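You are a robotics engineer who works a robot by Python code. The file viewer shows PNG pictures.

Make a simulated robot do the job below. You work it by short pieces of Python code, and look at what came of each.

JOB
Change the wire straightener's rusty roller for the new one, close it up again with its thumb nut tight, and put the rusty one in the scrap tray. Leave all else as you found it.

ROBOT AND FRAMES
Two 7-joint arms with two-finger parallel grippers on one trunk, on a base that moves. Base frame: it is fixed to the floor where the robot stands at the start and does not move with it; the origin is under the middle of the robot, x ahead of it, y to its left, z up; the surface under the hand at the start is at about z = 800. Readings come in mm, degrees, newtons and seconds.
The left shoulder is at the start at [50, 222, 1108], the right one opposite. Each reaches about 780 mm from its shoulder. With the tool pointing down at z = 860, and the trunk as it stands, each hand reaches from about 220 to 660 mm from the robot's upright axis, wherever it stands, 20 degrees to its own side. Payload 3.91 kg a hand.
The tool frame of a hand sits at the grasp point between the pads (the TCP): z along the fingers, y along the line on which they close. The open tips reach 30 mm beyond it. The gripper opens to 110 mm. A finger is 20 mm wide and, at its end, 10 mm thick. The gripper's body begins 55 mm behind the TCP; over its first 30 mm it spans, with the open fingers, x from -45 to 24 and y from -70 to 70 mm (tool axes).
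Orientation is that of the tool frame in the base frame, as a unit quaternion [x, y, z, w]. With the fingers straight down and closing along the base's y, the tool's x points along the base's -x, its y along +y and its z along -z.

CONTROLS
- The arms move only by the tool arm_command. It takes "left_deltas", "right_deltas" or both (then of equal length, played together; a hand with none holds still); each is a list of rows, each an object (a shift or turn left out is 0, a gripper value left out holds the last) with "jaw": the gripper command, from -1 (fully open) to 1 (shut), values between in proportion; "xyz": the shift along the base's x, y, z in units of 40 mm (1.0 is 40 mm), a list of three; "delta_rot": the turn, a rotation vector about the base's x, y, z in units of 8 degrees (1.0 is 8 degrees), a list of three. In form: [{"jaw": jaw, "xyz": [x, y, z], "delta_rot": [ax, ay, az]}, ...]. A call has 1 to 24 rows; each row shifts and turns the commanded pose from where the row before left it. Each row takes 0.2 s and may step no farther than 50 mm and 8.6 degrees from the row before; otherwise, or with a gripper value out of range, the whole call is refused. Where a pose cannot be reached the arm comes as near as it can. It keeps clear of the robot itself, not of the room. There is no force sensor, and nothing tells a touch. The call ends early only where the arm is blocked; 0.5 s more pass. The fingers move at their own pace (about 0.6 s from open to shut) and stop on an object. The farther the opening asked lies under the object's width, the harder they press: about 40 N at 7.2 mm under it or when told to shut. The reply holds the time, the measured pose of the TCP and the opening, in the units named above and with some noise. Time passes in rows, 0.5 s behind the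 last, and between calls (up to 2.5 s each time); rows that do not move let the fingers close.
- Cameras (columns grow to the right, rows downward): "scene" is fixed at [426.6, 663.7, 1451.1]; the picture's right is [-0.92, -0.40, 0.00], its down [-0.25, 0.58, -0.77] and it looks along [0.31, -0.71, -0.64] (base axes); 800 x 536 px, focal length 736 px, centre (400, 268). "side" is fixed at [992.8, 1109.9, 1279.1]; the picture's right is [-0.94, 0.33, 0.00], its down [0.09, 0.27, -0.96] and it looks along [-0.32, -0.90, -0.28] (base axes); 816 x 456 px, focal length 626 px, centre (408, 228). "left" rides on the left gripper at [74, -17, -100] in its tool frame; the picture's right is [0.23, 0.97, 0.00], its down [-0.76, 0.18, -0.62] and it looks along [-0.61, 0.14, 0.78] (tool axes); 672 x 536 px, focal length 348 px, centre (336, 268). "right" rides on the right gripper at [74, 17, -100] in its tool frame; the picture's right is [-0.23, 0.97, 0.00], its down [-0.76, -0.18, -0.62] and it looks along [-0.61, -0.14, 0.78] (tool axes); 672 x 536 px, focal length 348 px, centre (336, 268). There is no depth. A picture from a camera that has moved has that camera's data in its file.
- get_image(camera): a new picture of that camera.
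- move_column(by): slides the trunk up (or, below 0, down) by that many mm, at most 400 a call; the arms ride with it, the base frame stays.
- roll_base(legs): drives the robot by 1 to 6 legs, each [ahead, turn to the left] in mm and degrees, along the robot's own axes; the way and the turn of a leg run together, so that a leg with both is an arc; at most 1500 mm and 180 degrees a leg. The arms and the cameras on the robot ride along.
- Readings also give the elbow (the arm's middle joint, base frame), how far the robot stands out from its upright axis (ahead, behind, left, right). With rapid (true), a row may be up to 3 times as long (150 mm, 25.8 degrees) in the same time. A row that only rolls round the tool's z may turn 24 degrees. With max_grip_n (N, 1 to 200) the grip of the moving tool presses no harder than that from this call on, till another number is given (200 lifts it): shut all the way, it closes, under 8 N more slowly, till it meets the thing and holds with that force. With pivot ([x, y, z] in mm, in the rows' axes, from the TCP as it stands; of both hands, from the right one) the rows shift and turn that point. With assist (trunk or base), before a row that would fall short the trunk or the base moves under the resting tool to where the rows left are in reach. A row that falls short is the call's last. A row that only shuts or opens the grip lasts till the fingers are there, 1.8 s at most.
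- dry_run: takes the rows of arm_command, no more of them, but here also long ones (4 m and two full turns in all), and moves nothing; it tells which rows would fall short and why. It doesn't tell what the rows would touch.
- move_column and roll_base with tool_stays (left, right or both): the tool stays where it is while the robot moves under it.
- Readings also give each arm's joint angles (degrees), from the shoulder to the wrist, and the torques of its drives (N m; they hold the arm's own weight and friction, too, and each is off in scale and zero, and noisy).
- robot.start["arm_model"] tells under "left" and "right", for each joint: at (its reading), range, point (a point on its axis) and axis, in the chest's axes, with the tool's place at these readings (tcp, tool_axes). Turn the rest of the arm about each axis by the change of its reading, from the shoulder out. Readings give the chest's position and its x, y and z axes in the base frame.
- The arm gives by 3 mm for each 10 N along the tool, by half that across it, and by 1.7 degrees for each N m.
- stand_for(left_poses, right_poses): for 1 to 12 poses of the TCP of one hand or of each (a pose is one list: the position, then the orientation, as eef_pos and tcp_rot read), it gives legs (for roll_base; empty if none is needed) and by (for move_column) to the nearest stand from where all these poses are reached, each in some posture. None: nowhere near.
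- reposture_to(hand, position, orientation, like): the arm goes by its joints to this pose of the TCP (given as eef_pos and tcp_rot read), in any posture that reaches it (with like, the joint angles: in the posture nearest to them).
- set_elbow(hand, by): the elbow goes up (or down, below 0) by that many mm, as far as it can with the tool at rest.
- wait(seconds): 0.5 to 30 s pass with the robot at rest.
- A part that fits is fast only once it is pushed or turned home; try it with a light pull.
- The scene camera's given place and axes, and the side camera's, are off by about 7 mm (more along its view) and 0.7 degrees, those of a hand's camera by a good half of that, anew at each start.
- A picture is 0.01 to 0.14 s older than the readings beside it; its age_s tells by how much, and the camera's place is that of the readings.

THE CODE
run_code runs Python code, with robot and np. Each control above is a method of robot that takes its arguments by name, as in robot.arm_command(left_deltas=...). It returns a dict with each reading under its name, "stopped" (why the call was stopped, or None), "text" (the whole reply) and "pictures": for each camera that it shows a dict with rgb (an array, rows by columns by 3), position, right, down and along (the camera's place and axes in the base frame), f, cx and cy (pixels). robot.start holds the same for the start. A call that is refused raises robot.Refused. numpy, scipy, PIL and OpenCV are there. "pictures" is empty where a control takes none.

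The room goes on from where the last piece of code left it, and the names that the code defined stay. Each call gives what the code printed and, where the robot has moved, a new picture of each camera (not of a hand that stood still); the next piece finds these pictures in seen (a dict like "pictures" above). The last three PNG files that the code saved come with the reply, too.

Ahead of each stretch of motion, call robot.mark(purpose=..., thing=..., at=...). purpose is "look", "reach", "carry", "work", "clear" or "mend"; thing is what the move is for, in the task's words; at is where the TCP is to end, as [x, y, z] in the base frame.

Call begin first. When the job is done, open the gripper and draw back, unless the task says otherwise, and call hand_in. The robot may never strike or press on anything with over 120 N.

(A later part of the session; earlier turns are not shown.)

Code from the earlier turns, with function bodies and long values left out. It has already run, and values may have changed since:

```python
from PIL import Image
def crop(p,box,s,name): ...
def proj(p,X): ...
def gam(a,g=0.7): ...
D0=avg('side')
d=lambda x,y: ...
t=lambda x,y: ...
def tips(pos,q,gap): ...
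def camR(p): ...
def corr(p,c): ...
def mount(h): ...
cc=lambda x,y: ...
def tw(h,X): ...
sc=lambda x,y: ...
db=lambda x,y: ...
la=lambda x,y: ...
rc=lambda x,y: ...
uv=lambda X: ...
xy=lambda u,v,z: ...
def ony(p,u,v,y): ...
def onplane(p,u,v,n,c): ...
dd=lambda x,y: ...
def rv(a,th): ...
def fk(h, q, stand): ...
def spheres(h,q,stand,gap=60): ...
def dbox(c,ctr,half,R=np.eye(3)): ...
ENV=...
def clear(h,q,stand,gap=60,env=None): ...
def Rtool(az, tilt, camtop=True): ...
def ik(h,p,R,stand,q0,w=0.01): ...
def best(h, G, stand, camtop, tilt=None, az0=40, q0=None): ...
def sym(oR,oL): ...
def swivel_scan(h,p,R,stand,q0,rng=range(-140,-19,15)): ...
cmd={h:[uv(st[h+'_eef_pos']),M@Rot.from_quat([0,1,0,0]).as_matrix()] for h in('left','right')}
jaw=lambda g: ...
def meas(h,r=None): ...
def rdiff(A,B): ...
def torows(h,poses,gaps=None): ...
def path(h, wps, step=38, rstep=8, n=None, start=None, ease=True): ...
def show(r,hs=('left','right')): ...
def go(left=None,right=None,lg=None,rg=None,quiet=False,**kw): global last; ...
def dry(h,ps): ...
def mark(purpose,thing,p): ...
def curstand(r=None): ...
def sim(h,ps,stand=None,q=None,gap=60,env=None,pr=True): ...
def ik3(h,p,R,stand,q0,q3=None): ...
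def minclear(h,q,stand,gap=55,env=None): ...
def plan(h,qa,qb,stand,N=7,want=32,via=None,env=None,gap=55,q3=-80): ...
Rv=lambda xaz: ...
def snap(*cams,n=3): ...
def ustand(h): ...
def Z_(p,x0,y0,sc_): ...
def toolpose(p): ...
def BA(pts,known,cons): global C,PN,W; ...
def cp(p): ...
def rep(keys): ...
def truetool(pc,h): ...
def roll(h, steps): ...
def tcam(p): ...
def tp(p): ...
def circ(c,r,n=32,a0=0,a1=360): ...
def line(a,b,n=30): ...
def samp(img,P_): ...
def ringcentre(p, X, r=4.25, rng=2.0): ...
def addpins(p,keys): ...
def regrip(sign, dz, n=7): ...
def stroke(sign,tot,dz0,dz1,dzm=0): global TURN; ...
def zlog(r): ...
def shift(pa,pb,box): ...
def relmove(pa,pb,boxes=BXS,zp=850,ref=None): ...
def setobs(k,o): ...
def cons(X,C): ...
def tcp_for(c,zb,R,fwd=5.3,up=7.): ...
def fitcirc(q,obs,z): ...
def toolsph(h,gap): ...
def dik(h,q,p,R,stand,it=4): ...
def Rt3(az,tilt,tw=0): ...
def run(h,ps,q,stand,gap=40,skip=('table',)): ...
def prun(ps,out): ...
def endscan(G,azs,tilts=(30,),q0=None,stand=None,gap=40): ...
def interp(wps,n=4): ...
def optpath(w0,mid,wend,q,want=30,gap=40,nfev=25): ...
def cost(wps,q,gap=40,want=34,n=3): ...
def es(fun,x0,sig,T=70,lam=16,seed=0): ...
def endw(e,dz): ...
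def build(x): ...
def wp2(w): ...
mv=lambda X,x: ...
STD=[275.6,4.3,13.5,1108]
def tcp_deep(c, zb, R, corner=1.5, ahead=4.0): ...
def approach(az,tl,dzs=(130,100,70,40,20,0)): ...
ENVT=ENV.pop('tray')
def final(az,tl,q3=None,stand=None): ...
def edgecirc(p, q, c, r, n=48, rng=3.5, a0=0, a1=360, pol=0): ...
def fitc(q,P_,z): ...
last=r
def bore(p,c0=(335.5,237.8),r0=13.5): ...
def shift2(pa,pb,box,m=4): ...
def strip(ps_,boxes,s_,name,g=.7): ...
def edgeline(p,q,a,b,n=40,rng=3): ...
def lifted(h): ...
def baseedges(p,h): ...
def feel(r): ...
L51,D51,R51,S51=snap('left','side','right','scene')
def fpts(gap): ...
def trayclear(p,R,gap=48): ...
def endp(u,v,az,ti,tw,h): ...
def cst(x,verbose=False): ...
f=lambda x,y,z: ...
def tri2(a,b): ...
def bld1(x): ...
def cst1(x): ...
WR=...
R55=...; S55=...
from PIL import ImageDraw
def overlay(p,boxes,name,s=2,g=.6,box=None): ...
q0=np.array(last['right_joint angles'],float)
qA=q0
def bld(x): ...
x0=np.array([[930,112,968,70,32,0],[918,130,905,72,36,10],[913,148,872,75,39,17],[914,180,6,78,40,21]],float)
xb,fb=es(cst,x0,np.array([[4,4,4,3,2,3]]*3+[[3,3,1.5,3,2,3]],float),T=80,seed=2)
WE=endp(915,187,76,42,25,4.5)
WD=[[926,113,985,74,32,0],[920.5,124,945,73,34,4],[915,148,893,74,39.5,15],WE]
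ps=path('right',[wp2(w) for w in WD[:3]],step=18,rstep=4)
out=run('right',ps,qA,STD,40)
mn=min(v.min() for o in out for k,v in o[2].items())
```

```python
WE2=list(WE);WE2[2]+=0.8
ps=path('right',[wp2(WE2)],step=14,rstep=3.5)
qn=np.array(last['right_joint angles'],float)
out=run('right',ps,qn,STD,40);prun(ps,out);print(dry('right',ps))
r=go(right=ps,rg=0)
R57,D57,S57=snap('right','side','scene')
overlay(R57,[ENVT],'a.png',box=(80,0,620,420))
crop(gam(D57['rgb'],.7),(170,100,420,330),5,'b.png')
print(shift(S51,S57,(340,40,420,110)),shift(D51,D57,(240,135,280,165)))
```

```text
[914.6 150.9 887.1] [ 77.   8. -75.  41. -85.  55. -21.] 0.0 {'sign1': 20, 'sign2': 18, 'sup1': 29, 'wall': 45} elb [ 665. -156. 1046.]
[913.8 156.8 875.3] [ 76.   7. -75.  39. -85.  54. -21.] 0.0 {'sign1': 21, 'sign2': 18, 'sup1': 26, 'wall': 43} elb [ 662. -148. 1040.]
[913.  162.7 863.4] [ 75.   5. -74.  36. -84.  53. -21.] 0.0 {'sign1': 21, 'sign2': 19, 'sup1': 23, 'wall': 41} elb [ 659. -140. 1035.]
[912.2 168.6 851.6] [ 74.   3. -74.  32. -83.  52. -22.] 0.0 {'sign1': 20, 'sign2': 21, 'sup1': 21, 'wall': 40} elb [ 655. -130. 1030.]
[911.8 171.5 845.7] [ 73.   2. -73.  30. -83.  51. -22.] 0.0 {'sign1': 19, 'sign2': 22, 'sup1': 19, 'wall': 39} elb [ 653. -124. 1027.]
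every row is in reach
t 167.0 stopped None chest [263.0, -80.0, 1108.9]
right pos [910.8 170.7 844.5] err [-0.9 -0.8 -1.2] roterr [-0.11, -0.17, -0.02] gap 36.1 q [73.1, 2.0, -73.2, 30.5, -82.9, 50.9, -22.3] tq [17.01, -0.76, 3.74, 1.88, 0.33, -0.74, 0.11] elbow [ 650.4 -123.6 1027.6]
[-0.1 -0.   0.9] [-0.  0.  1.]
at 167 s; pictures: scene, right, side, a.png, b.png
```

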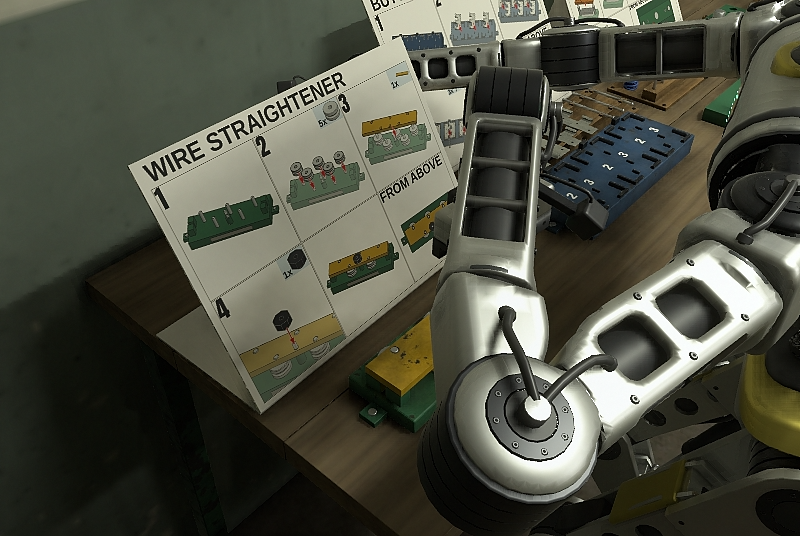

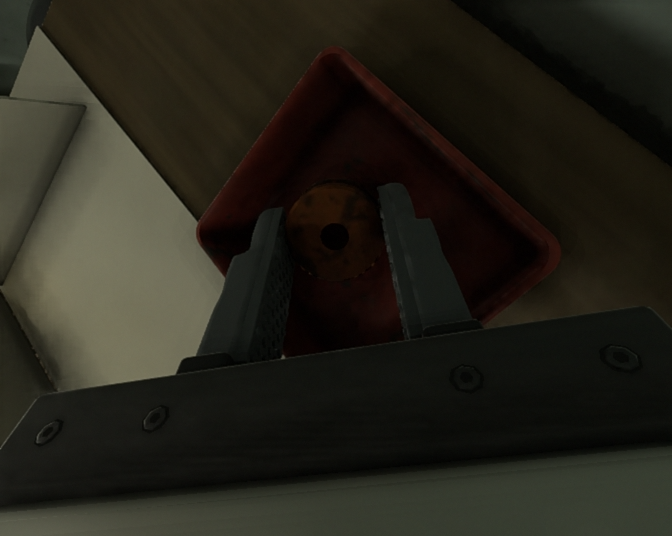

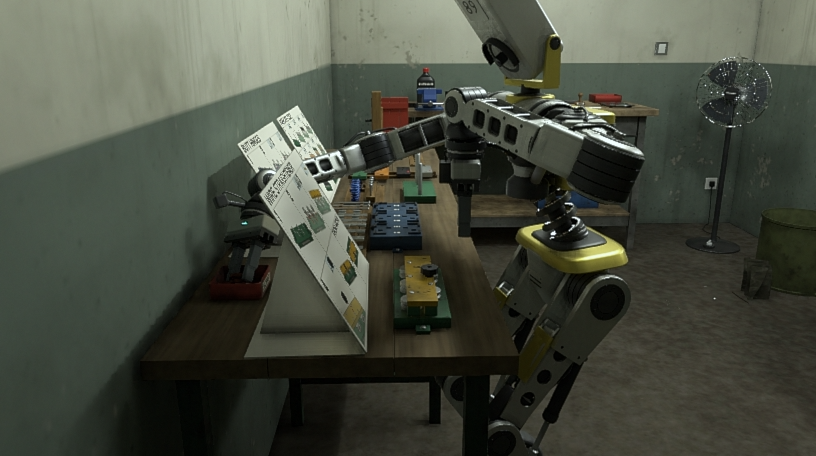

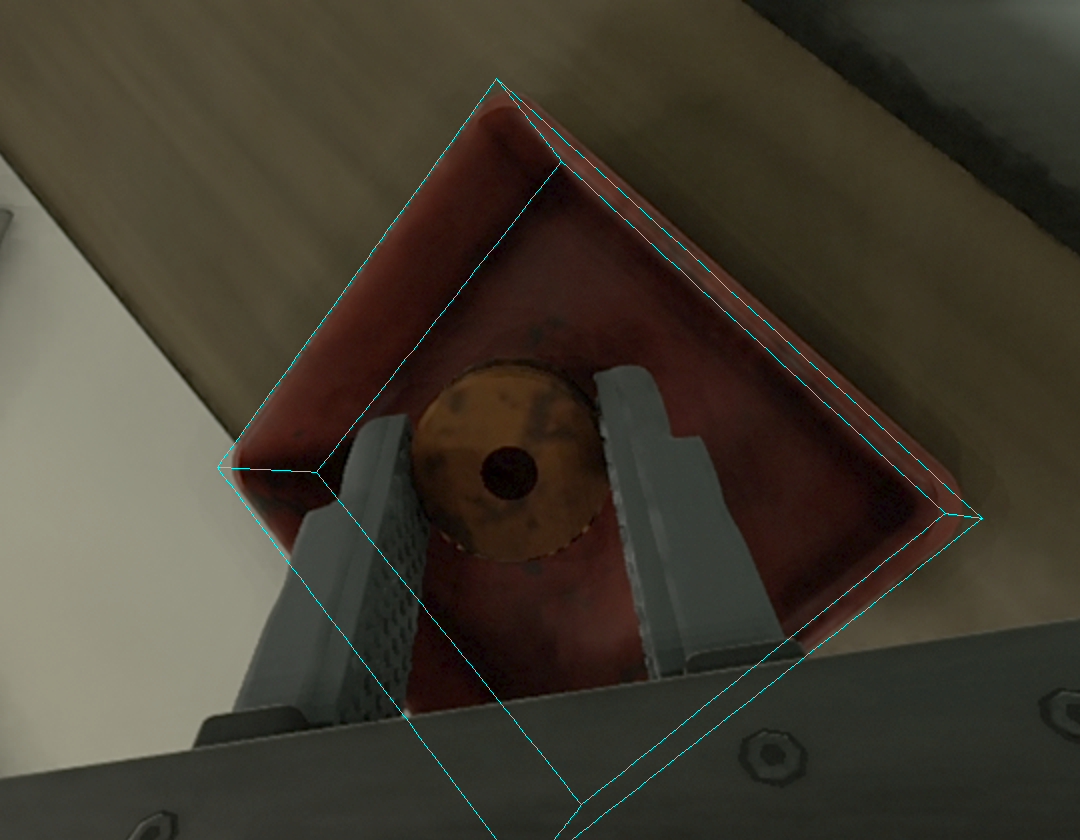

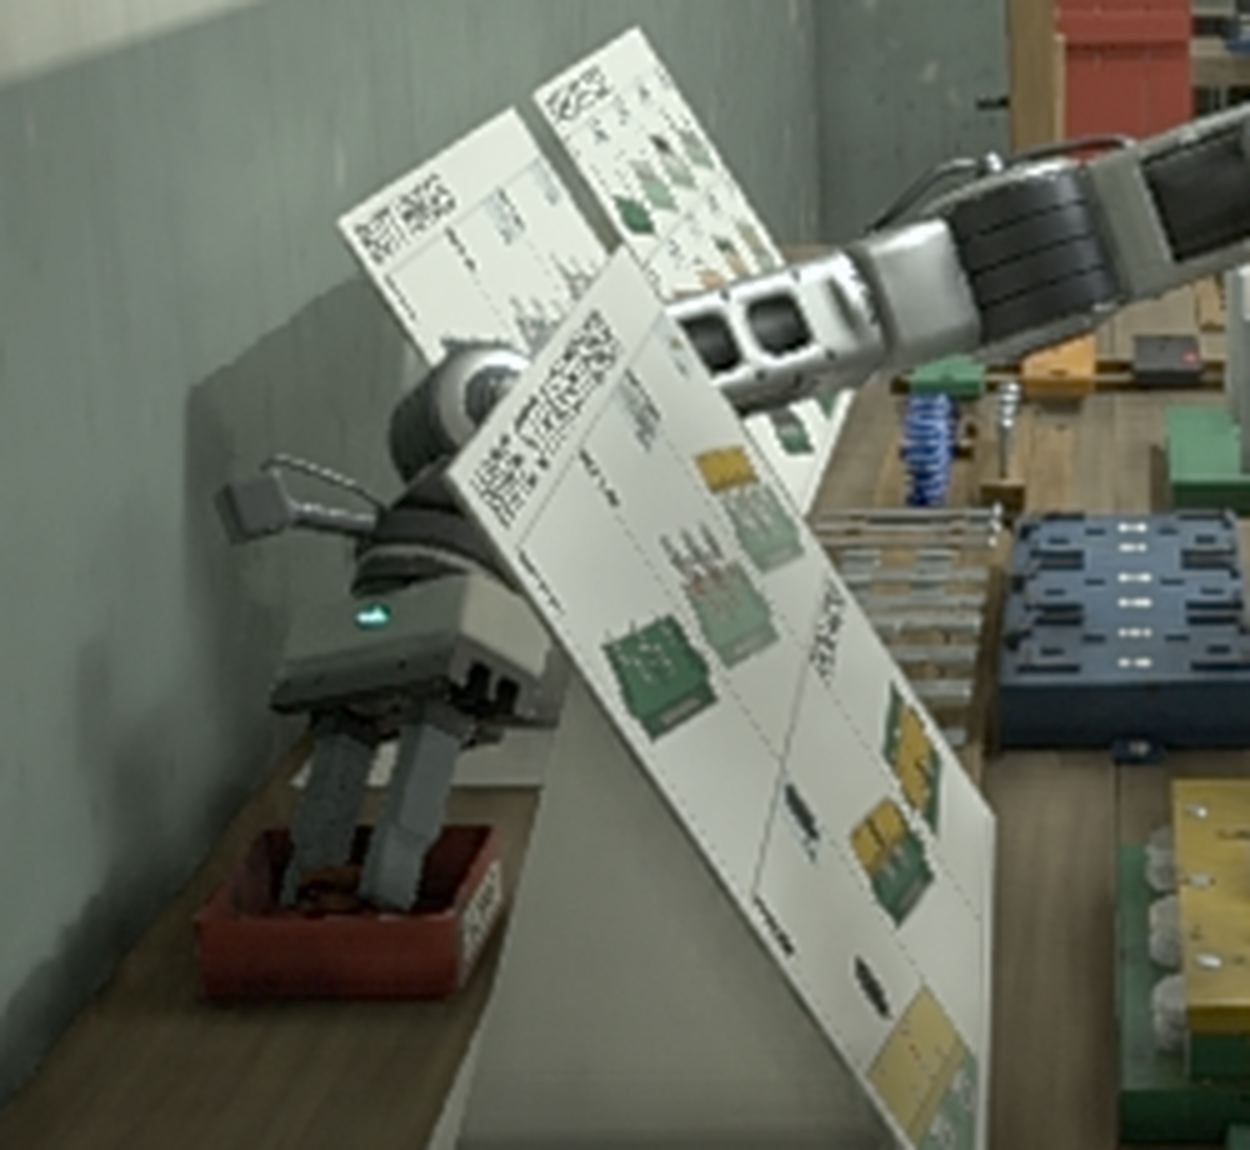

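```python
qn=np.array(last['right_joint angles'],float)
p0,R0=cmd['right']
up=path('right',[wp2(w) for w in (WD[2],WD[1],WD[0],WR[-1])],step=22,rstep=5)
ps=[(p0,R0),(p0,R0)]+up
out=run('right',ps,qn,STD,50);mn=min(v.min() for o in out for k,v in o[2].items());print(len(ps),mn,dry('right',ps),[np.round(trayclear(p,R,49)[0],1) for p,R in ps[:6]])
if mn>15 and str(dry('right',ps)).startswith('every'):
    mark('clear','rusty roller',WR[-1][:3])
    r=go(right=ps,rg=49);print('pred',out[-1][0])
    R58,D58,S58=snap('right','side','scene')
    crop(gam(R58['rgb'],.6),(180,50,480,320),4,'a.png')
    print(shift(S51,S58,(340,60,420,110)),shift(R55,R58,(225,80,345,150)))
```

```text
13 17.786528166264034 every row is in reach [np.float64(6.9), np.float64(6.9), np.float64(8.7), np.float64(17.7), np.float64(27.5), np.float64(42.8)]
t 170.2 stopped None chest [262.8, -80.1, 1108.9]
right pos [ 926.    92.5 1028.8] err [-0.   0.5 -1.2] roterr [-0.14, -0.04, -0.05] gap 49.2 q [92.5, 14.0, -74.3, 43.9, -83.7, 73.4, -32.0] tq [17.18, -1.0, 4.8, 0.24, 0.31, -0.45, 0.03] elbow [ 671.4 -184.8 1126.1]
pred [ 92.3  14.5 -74.2  44.7 -83.7  73.2 -31.7]
[-0.  0.  1.] [-0.1  1.1  0.8]
at 170 s; pictures: scene, right, side, a.png
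```

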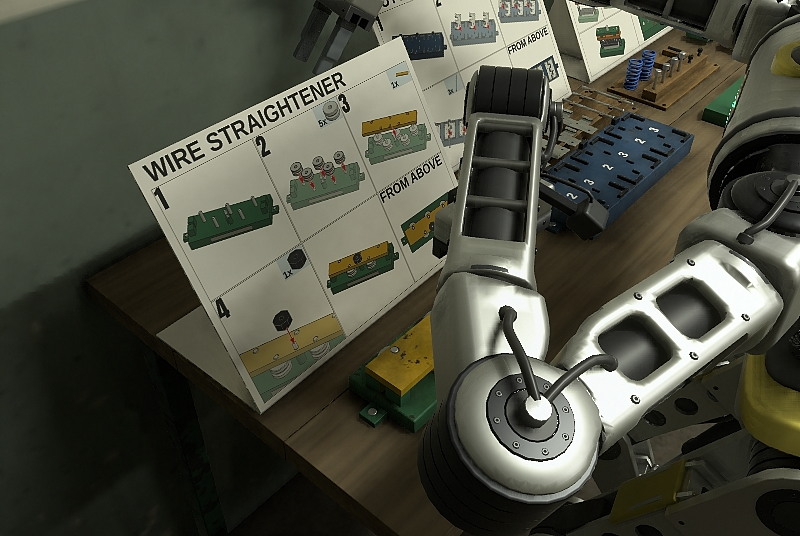

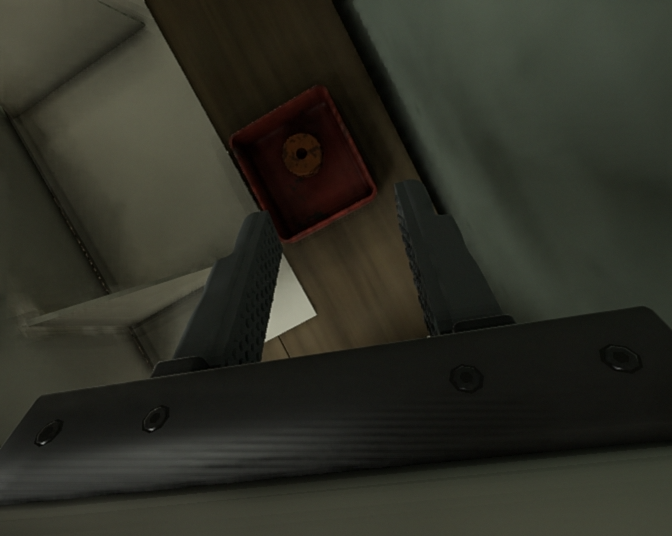

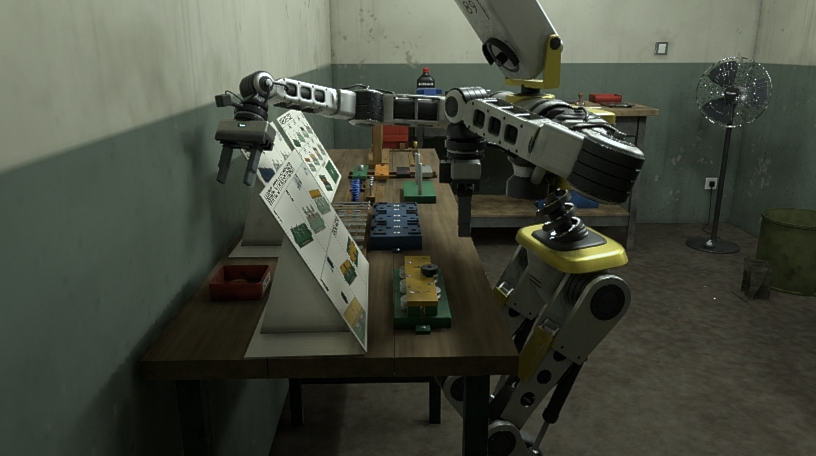

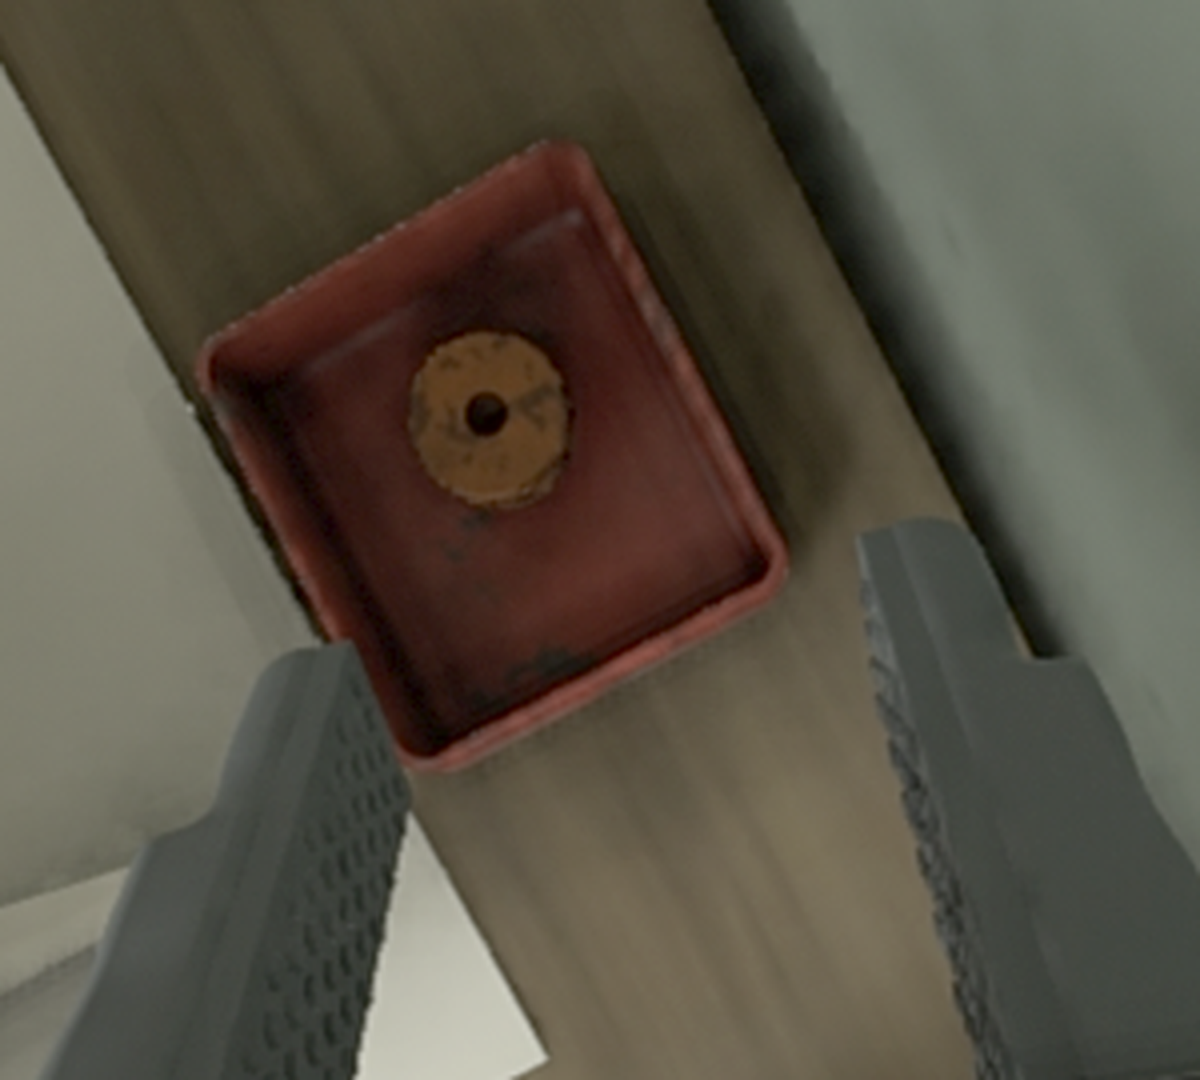

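```python
qn=np.array(last['right_joint angles'],float)
WB=[WR[4],WR[3],WR[2],[715,-45,1045,42,22,0],[640,-50,1020,30,18,0]]
ps=path('right',[wp2(w) for w in WB],step=28,rstep=6)
gs=[49 if p[0]>770 else 70 for p,R in ps]
out=run('right',ps,qn,STD,56);prun(ps,out);mn=min(v.min() for o in out for k,v in o[2].items());print(len(ps),mn,dry('right',ps))
if mn>25 and str(dry('right',ps)).startswith('every'):
    mark('clear','rusty roller',WB[-1][:3])
    r=go(right=ps,rg=gs)
    R59,D59,S59,L59=snap('right','side','scene','left')
    A=Image.fromarray(gam(D0['rgb'],.75)).crop((190,95,480,375)).resize((870,840),Image.BICUBIC);B=Image.fromarray(gam(D59['rgb'],.75)).crop((190,95,480,375)).resize((870,840),Image.BICUBIC)
    Image.fromarray(np.hstack([np.array(A),np.array(B)])).save('a.png')
    strip([D0,D59],[(385,245,465,325)],640,'b.png',g=.7)
    print(shift(D0,D59,(423,263,437,272)),shift(D0,D59,(392,300,452,335)),shift(D0,D59,(208,280,270,303)))
```

```text
[ 923.2   82.  1040. ] [ 93.  16. -74.  47. -84.  74. -30.] 0.0 {'sign1': 31, 'sign2': 35, 'wall': 35} elb [ 674. -197. 1130.]
[ 915.3   62.1 1057.9] [ 95.  21. -74.  53. -84.  77. -26.] 0.0 {'sign1': 40, 'sign2': 35, 'wall': 44} elb [ 672. -218. 1138.]
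[ 904.8   42.4 1069.7] [ 96.  25. -74.  59. -84.  78. -22.] 0.0 {'sign2': 37} elb [ 670. -241. 1143.]
[ 890.    20.3 1078.7] [ 97.  30. -75.  67. -84.  80. -16.] 0.0 {'sign1': 37, 'sign2': 29} elb [ 665. -266. 1146.]
[ 871.4   -1.9 1086.3] [ 98.  35. -75.  74. -84.  82. -10.] 0.0 {'sign1': 31, 'sign2': 30} elb [ 657. -292. 1149.]
[ 850.7  -20.6 1091.4] [ 99.  39. -75.  82. -84.  84.  -4.] 0.0 {'sign1': 36} elb [ 648. -314. 1151.]
[ 829.3  -32.  1092.8] [100.  43. -75.  88. -84.  85.   2.] 0.0 {'sign1': 45} elb [ 641. -330. 1153.]
[ 805.5  -38.2 1082.2] [100.  46. -76.  96. -85.  86.  11.] 0.0 {} elb [ 634. -344. 1151.]
[ 780.5  -41.5 1069.5] [100.  48. -77. 104. -87.  86.  20.] 0.0 {} elb [ 629. -354. 1149.]
[ 755.3  -43.1 1059.6] [100.  50. -77. 111. -88.  86.  28.] 0.0 {} elb [ 624. -362. 1148.]
[ 729.8  -44.2 1050.3] [100.  51. -78. 117. -89.  87.  37.] 0.0 {} elb [ 620. -367. 1148.]
[ 704.3  -45.7 1041.2] [100.  52. -78. 123. -89.  88.  45.] 0.0 {} elb [ 619. -369. 1148.]
[ 678.6  -47.3 1032.5] [101.  51. -79. 128. -89.  89.  55.] 0.0 {} elb [ 619. -368. 1150.]
[ 652.9  -49.1 1024.1] [101.  51. -79. 133. -88.  91.  64.] 0.0 {} elb [ 621. -365. 1152.]
[ 640.  -50. 1020.] [102.  50. -80. 135. -88.  92.  69.] 0.0 {} elb [ 622. -362. 1154.]
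15 29.201320483311733 every row is in reach
t 173.6 stopped None chest [262.1, -80.1, 1109.9]
right pos [ 639.4  -51.2 1020.2] err [-0.6 -1.2  0.2] roterr [0.2, 0.03, -0.05] gap 70.3 q [101.7, 50.5, -80.0, 135.2, -88.0, 91.4, 68.9] tq [8.82, -1.32, 5.23, -2.46, -0.25, -0.12, 0.05] elbow [ 621.6 -363.8 1157.4]
[-0.8  0.3  0.9] [-0.1 -0.2  0.9] [-0.1 -0.1  0.9]
at 174 s; pictures: scene, right, side, a.png, b.png
```

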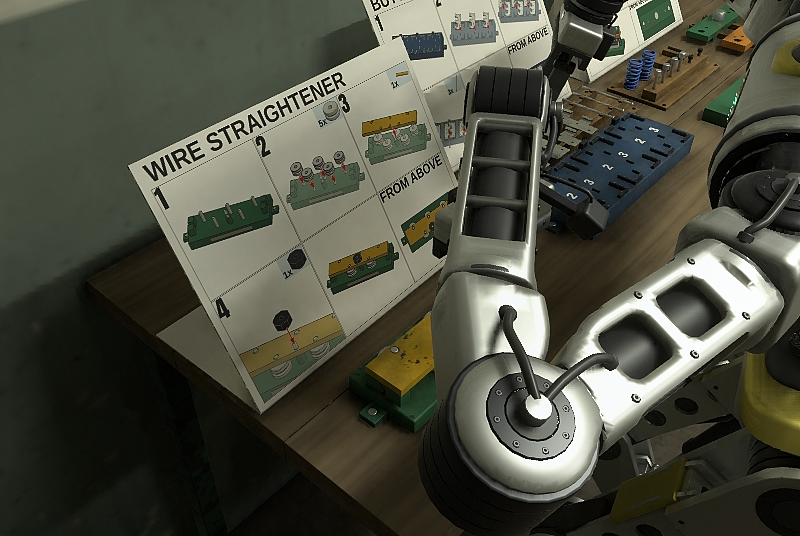

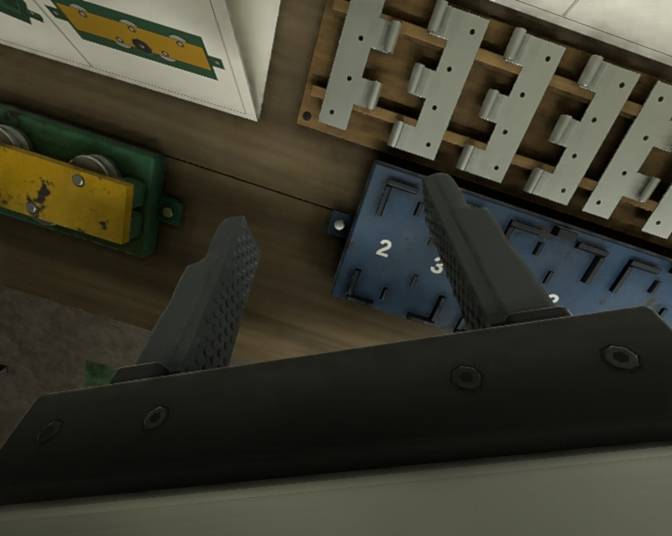

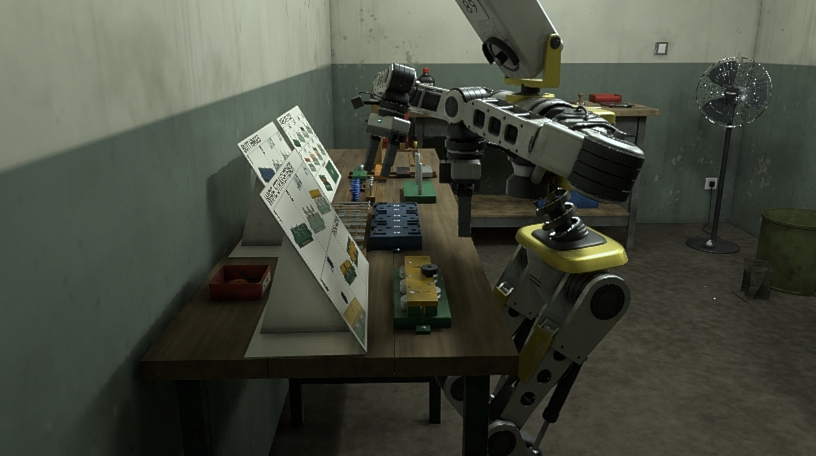

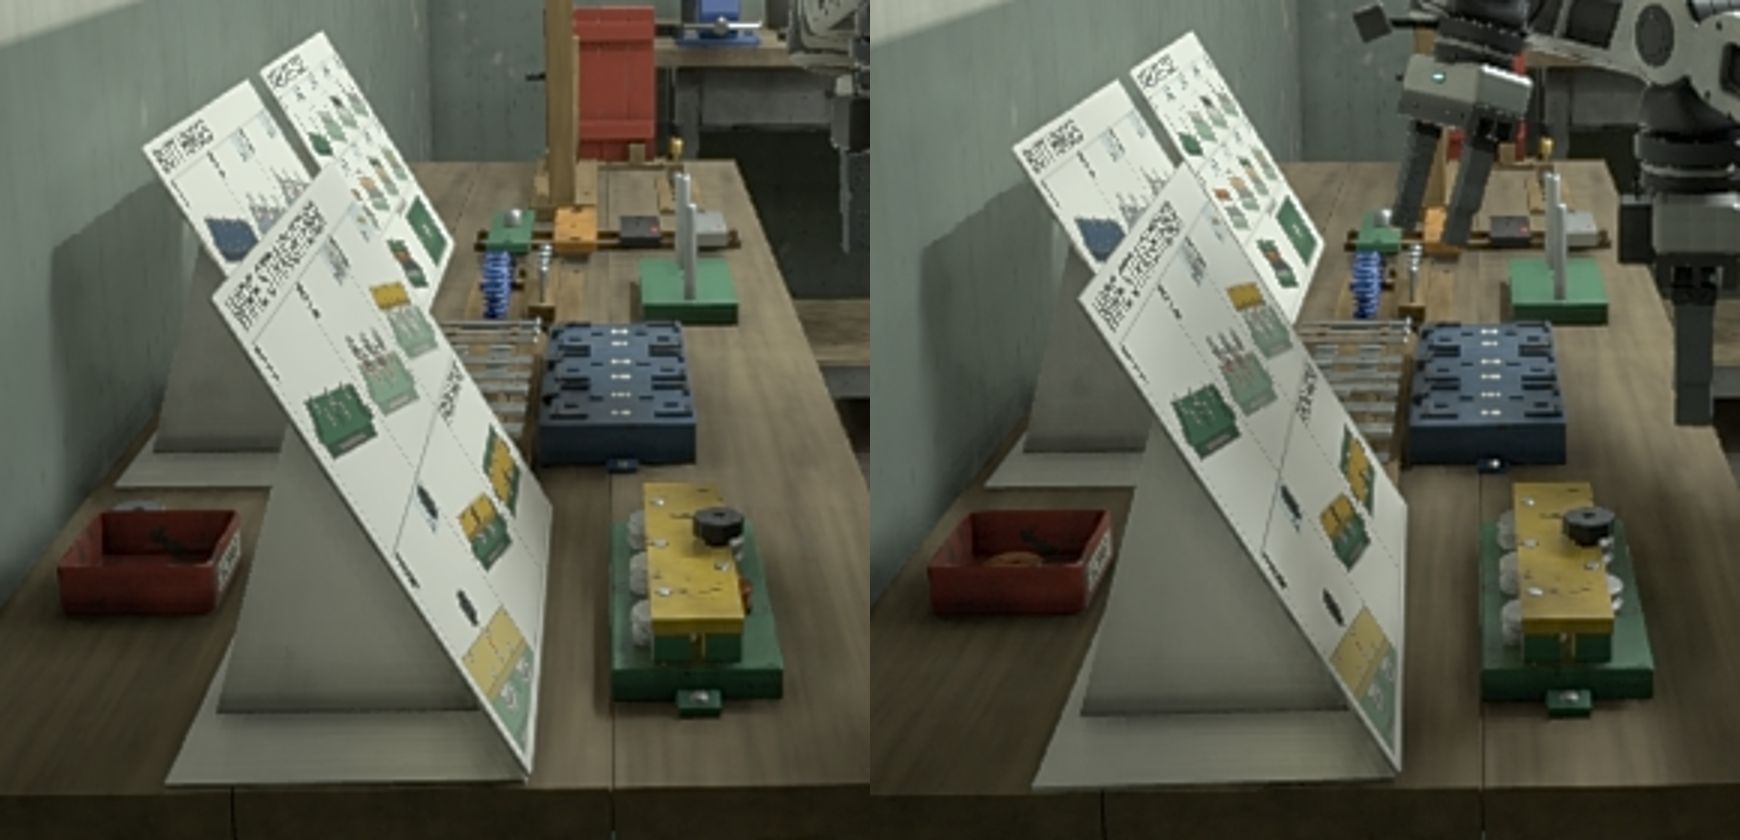

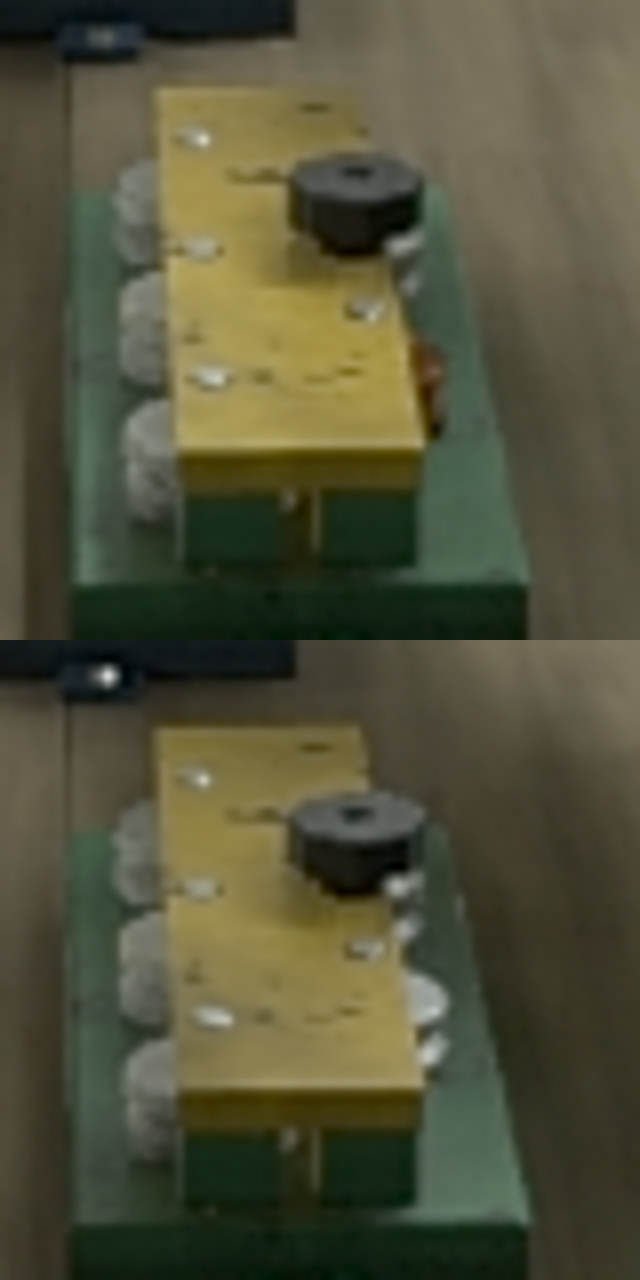

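Request:
hand_in()

```text
Handed in.
```

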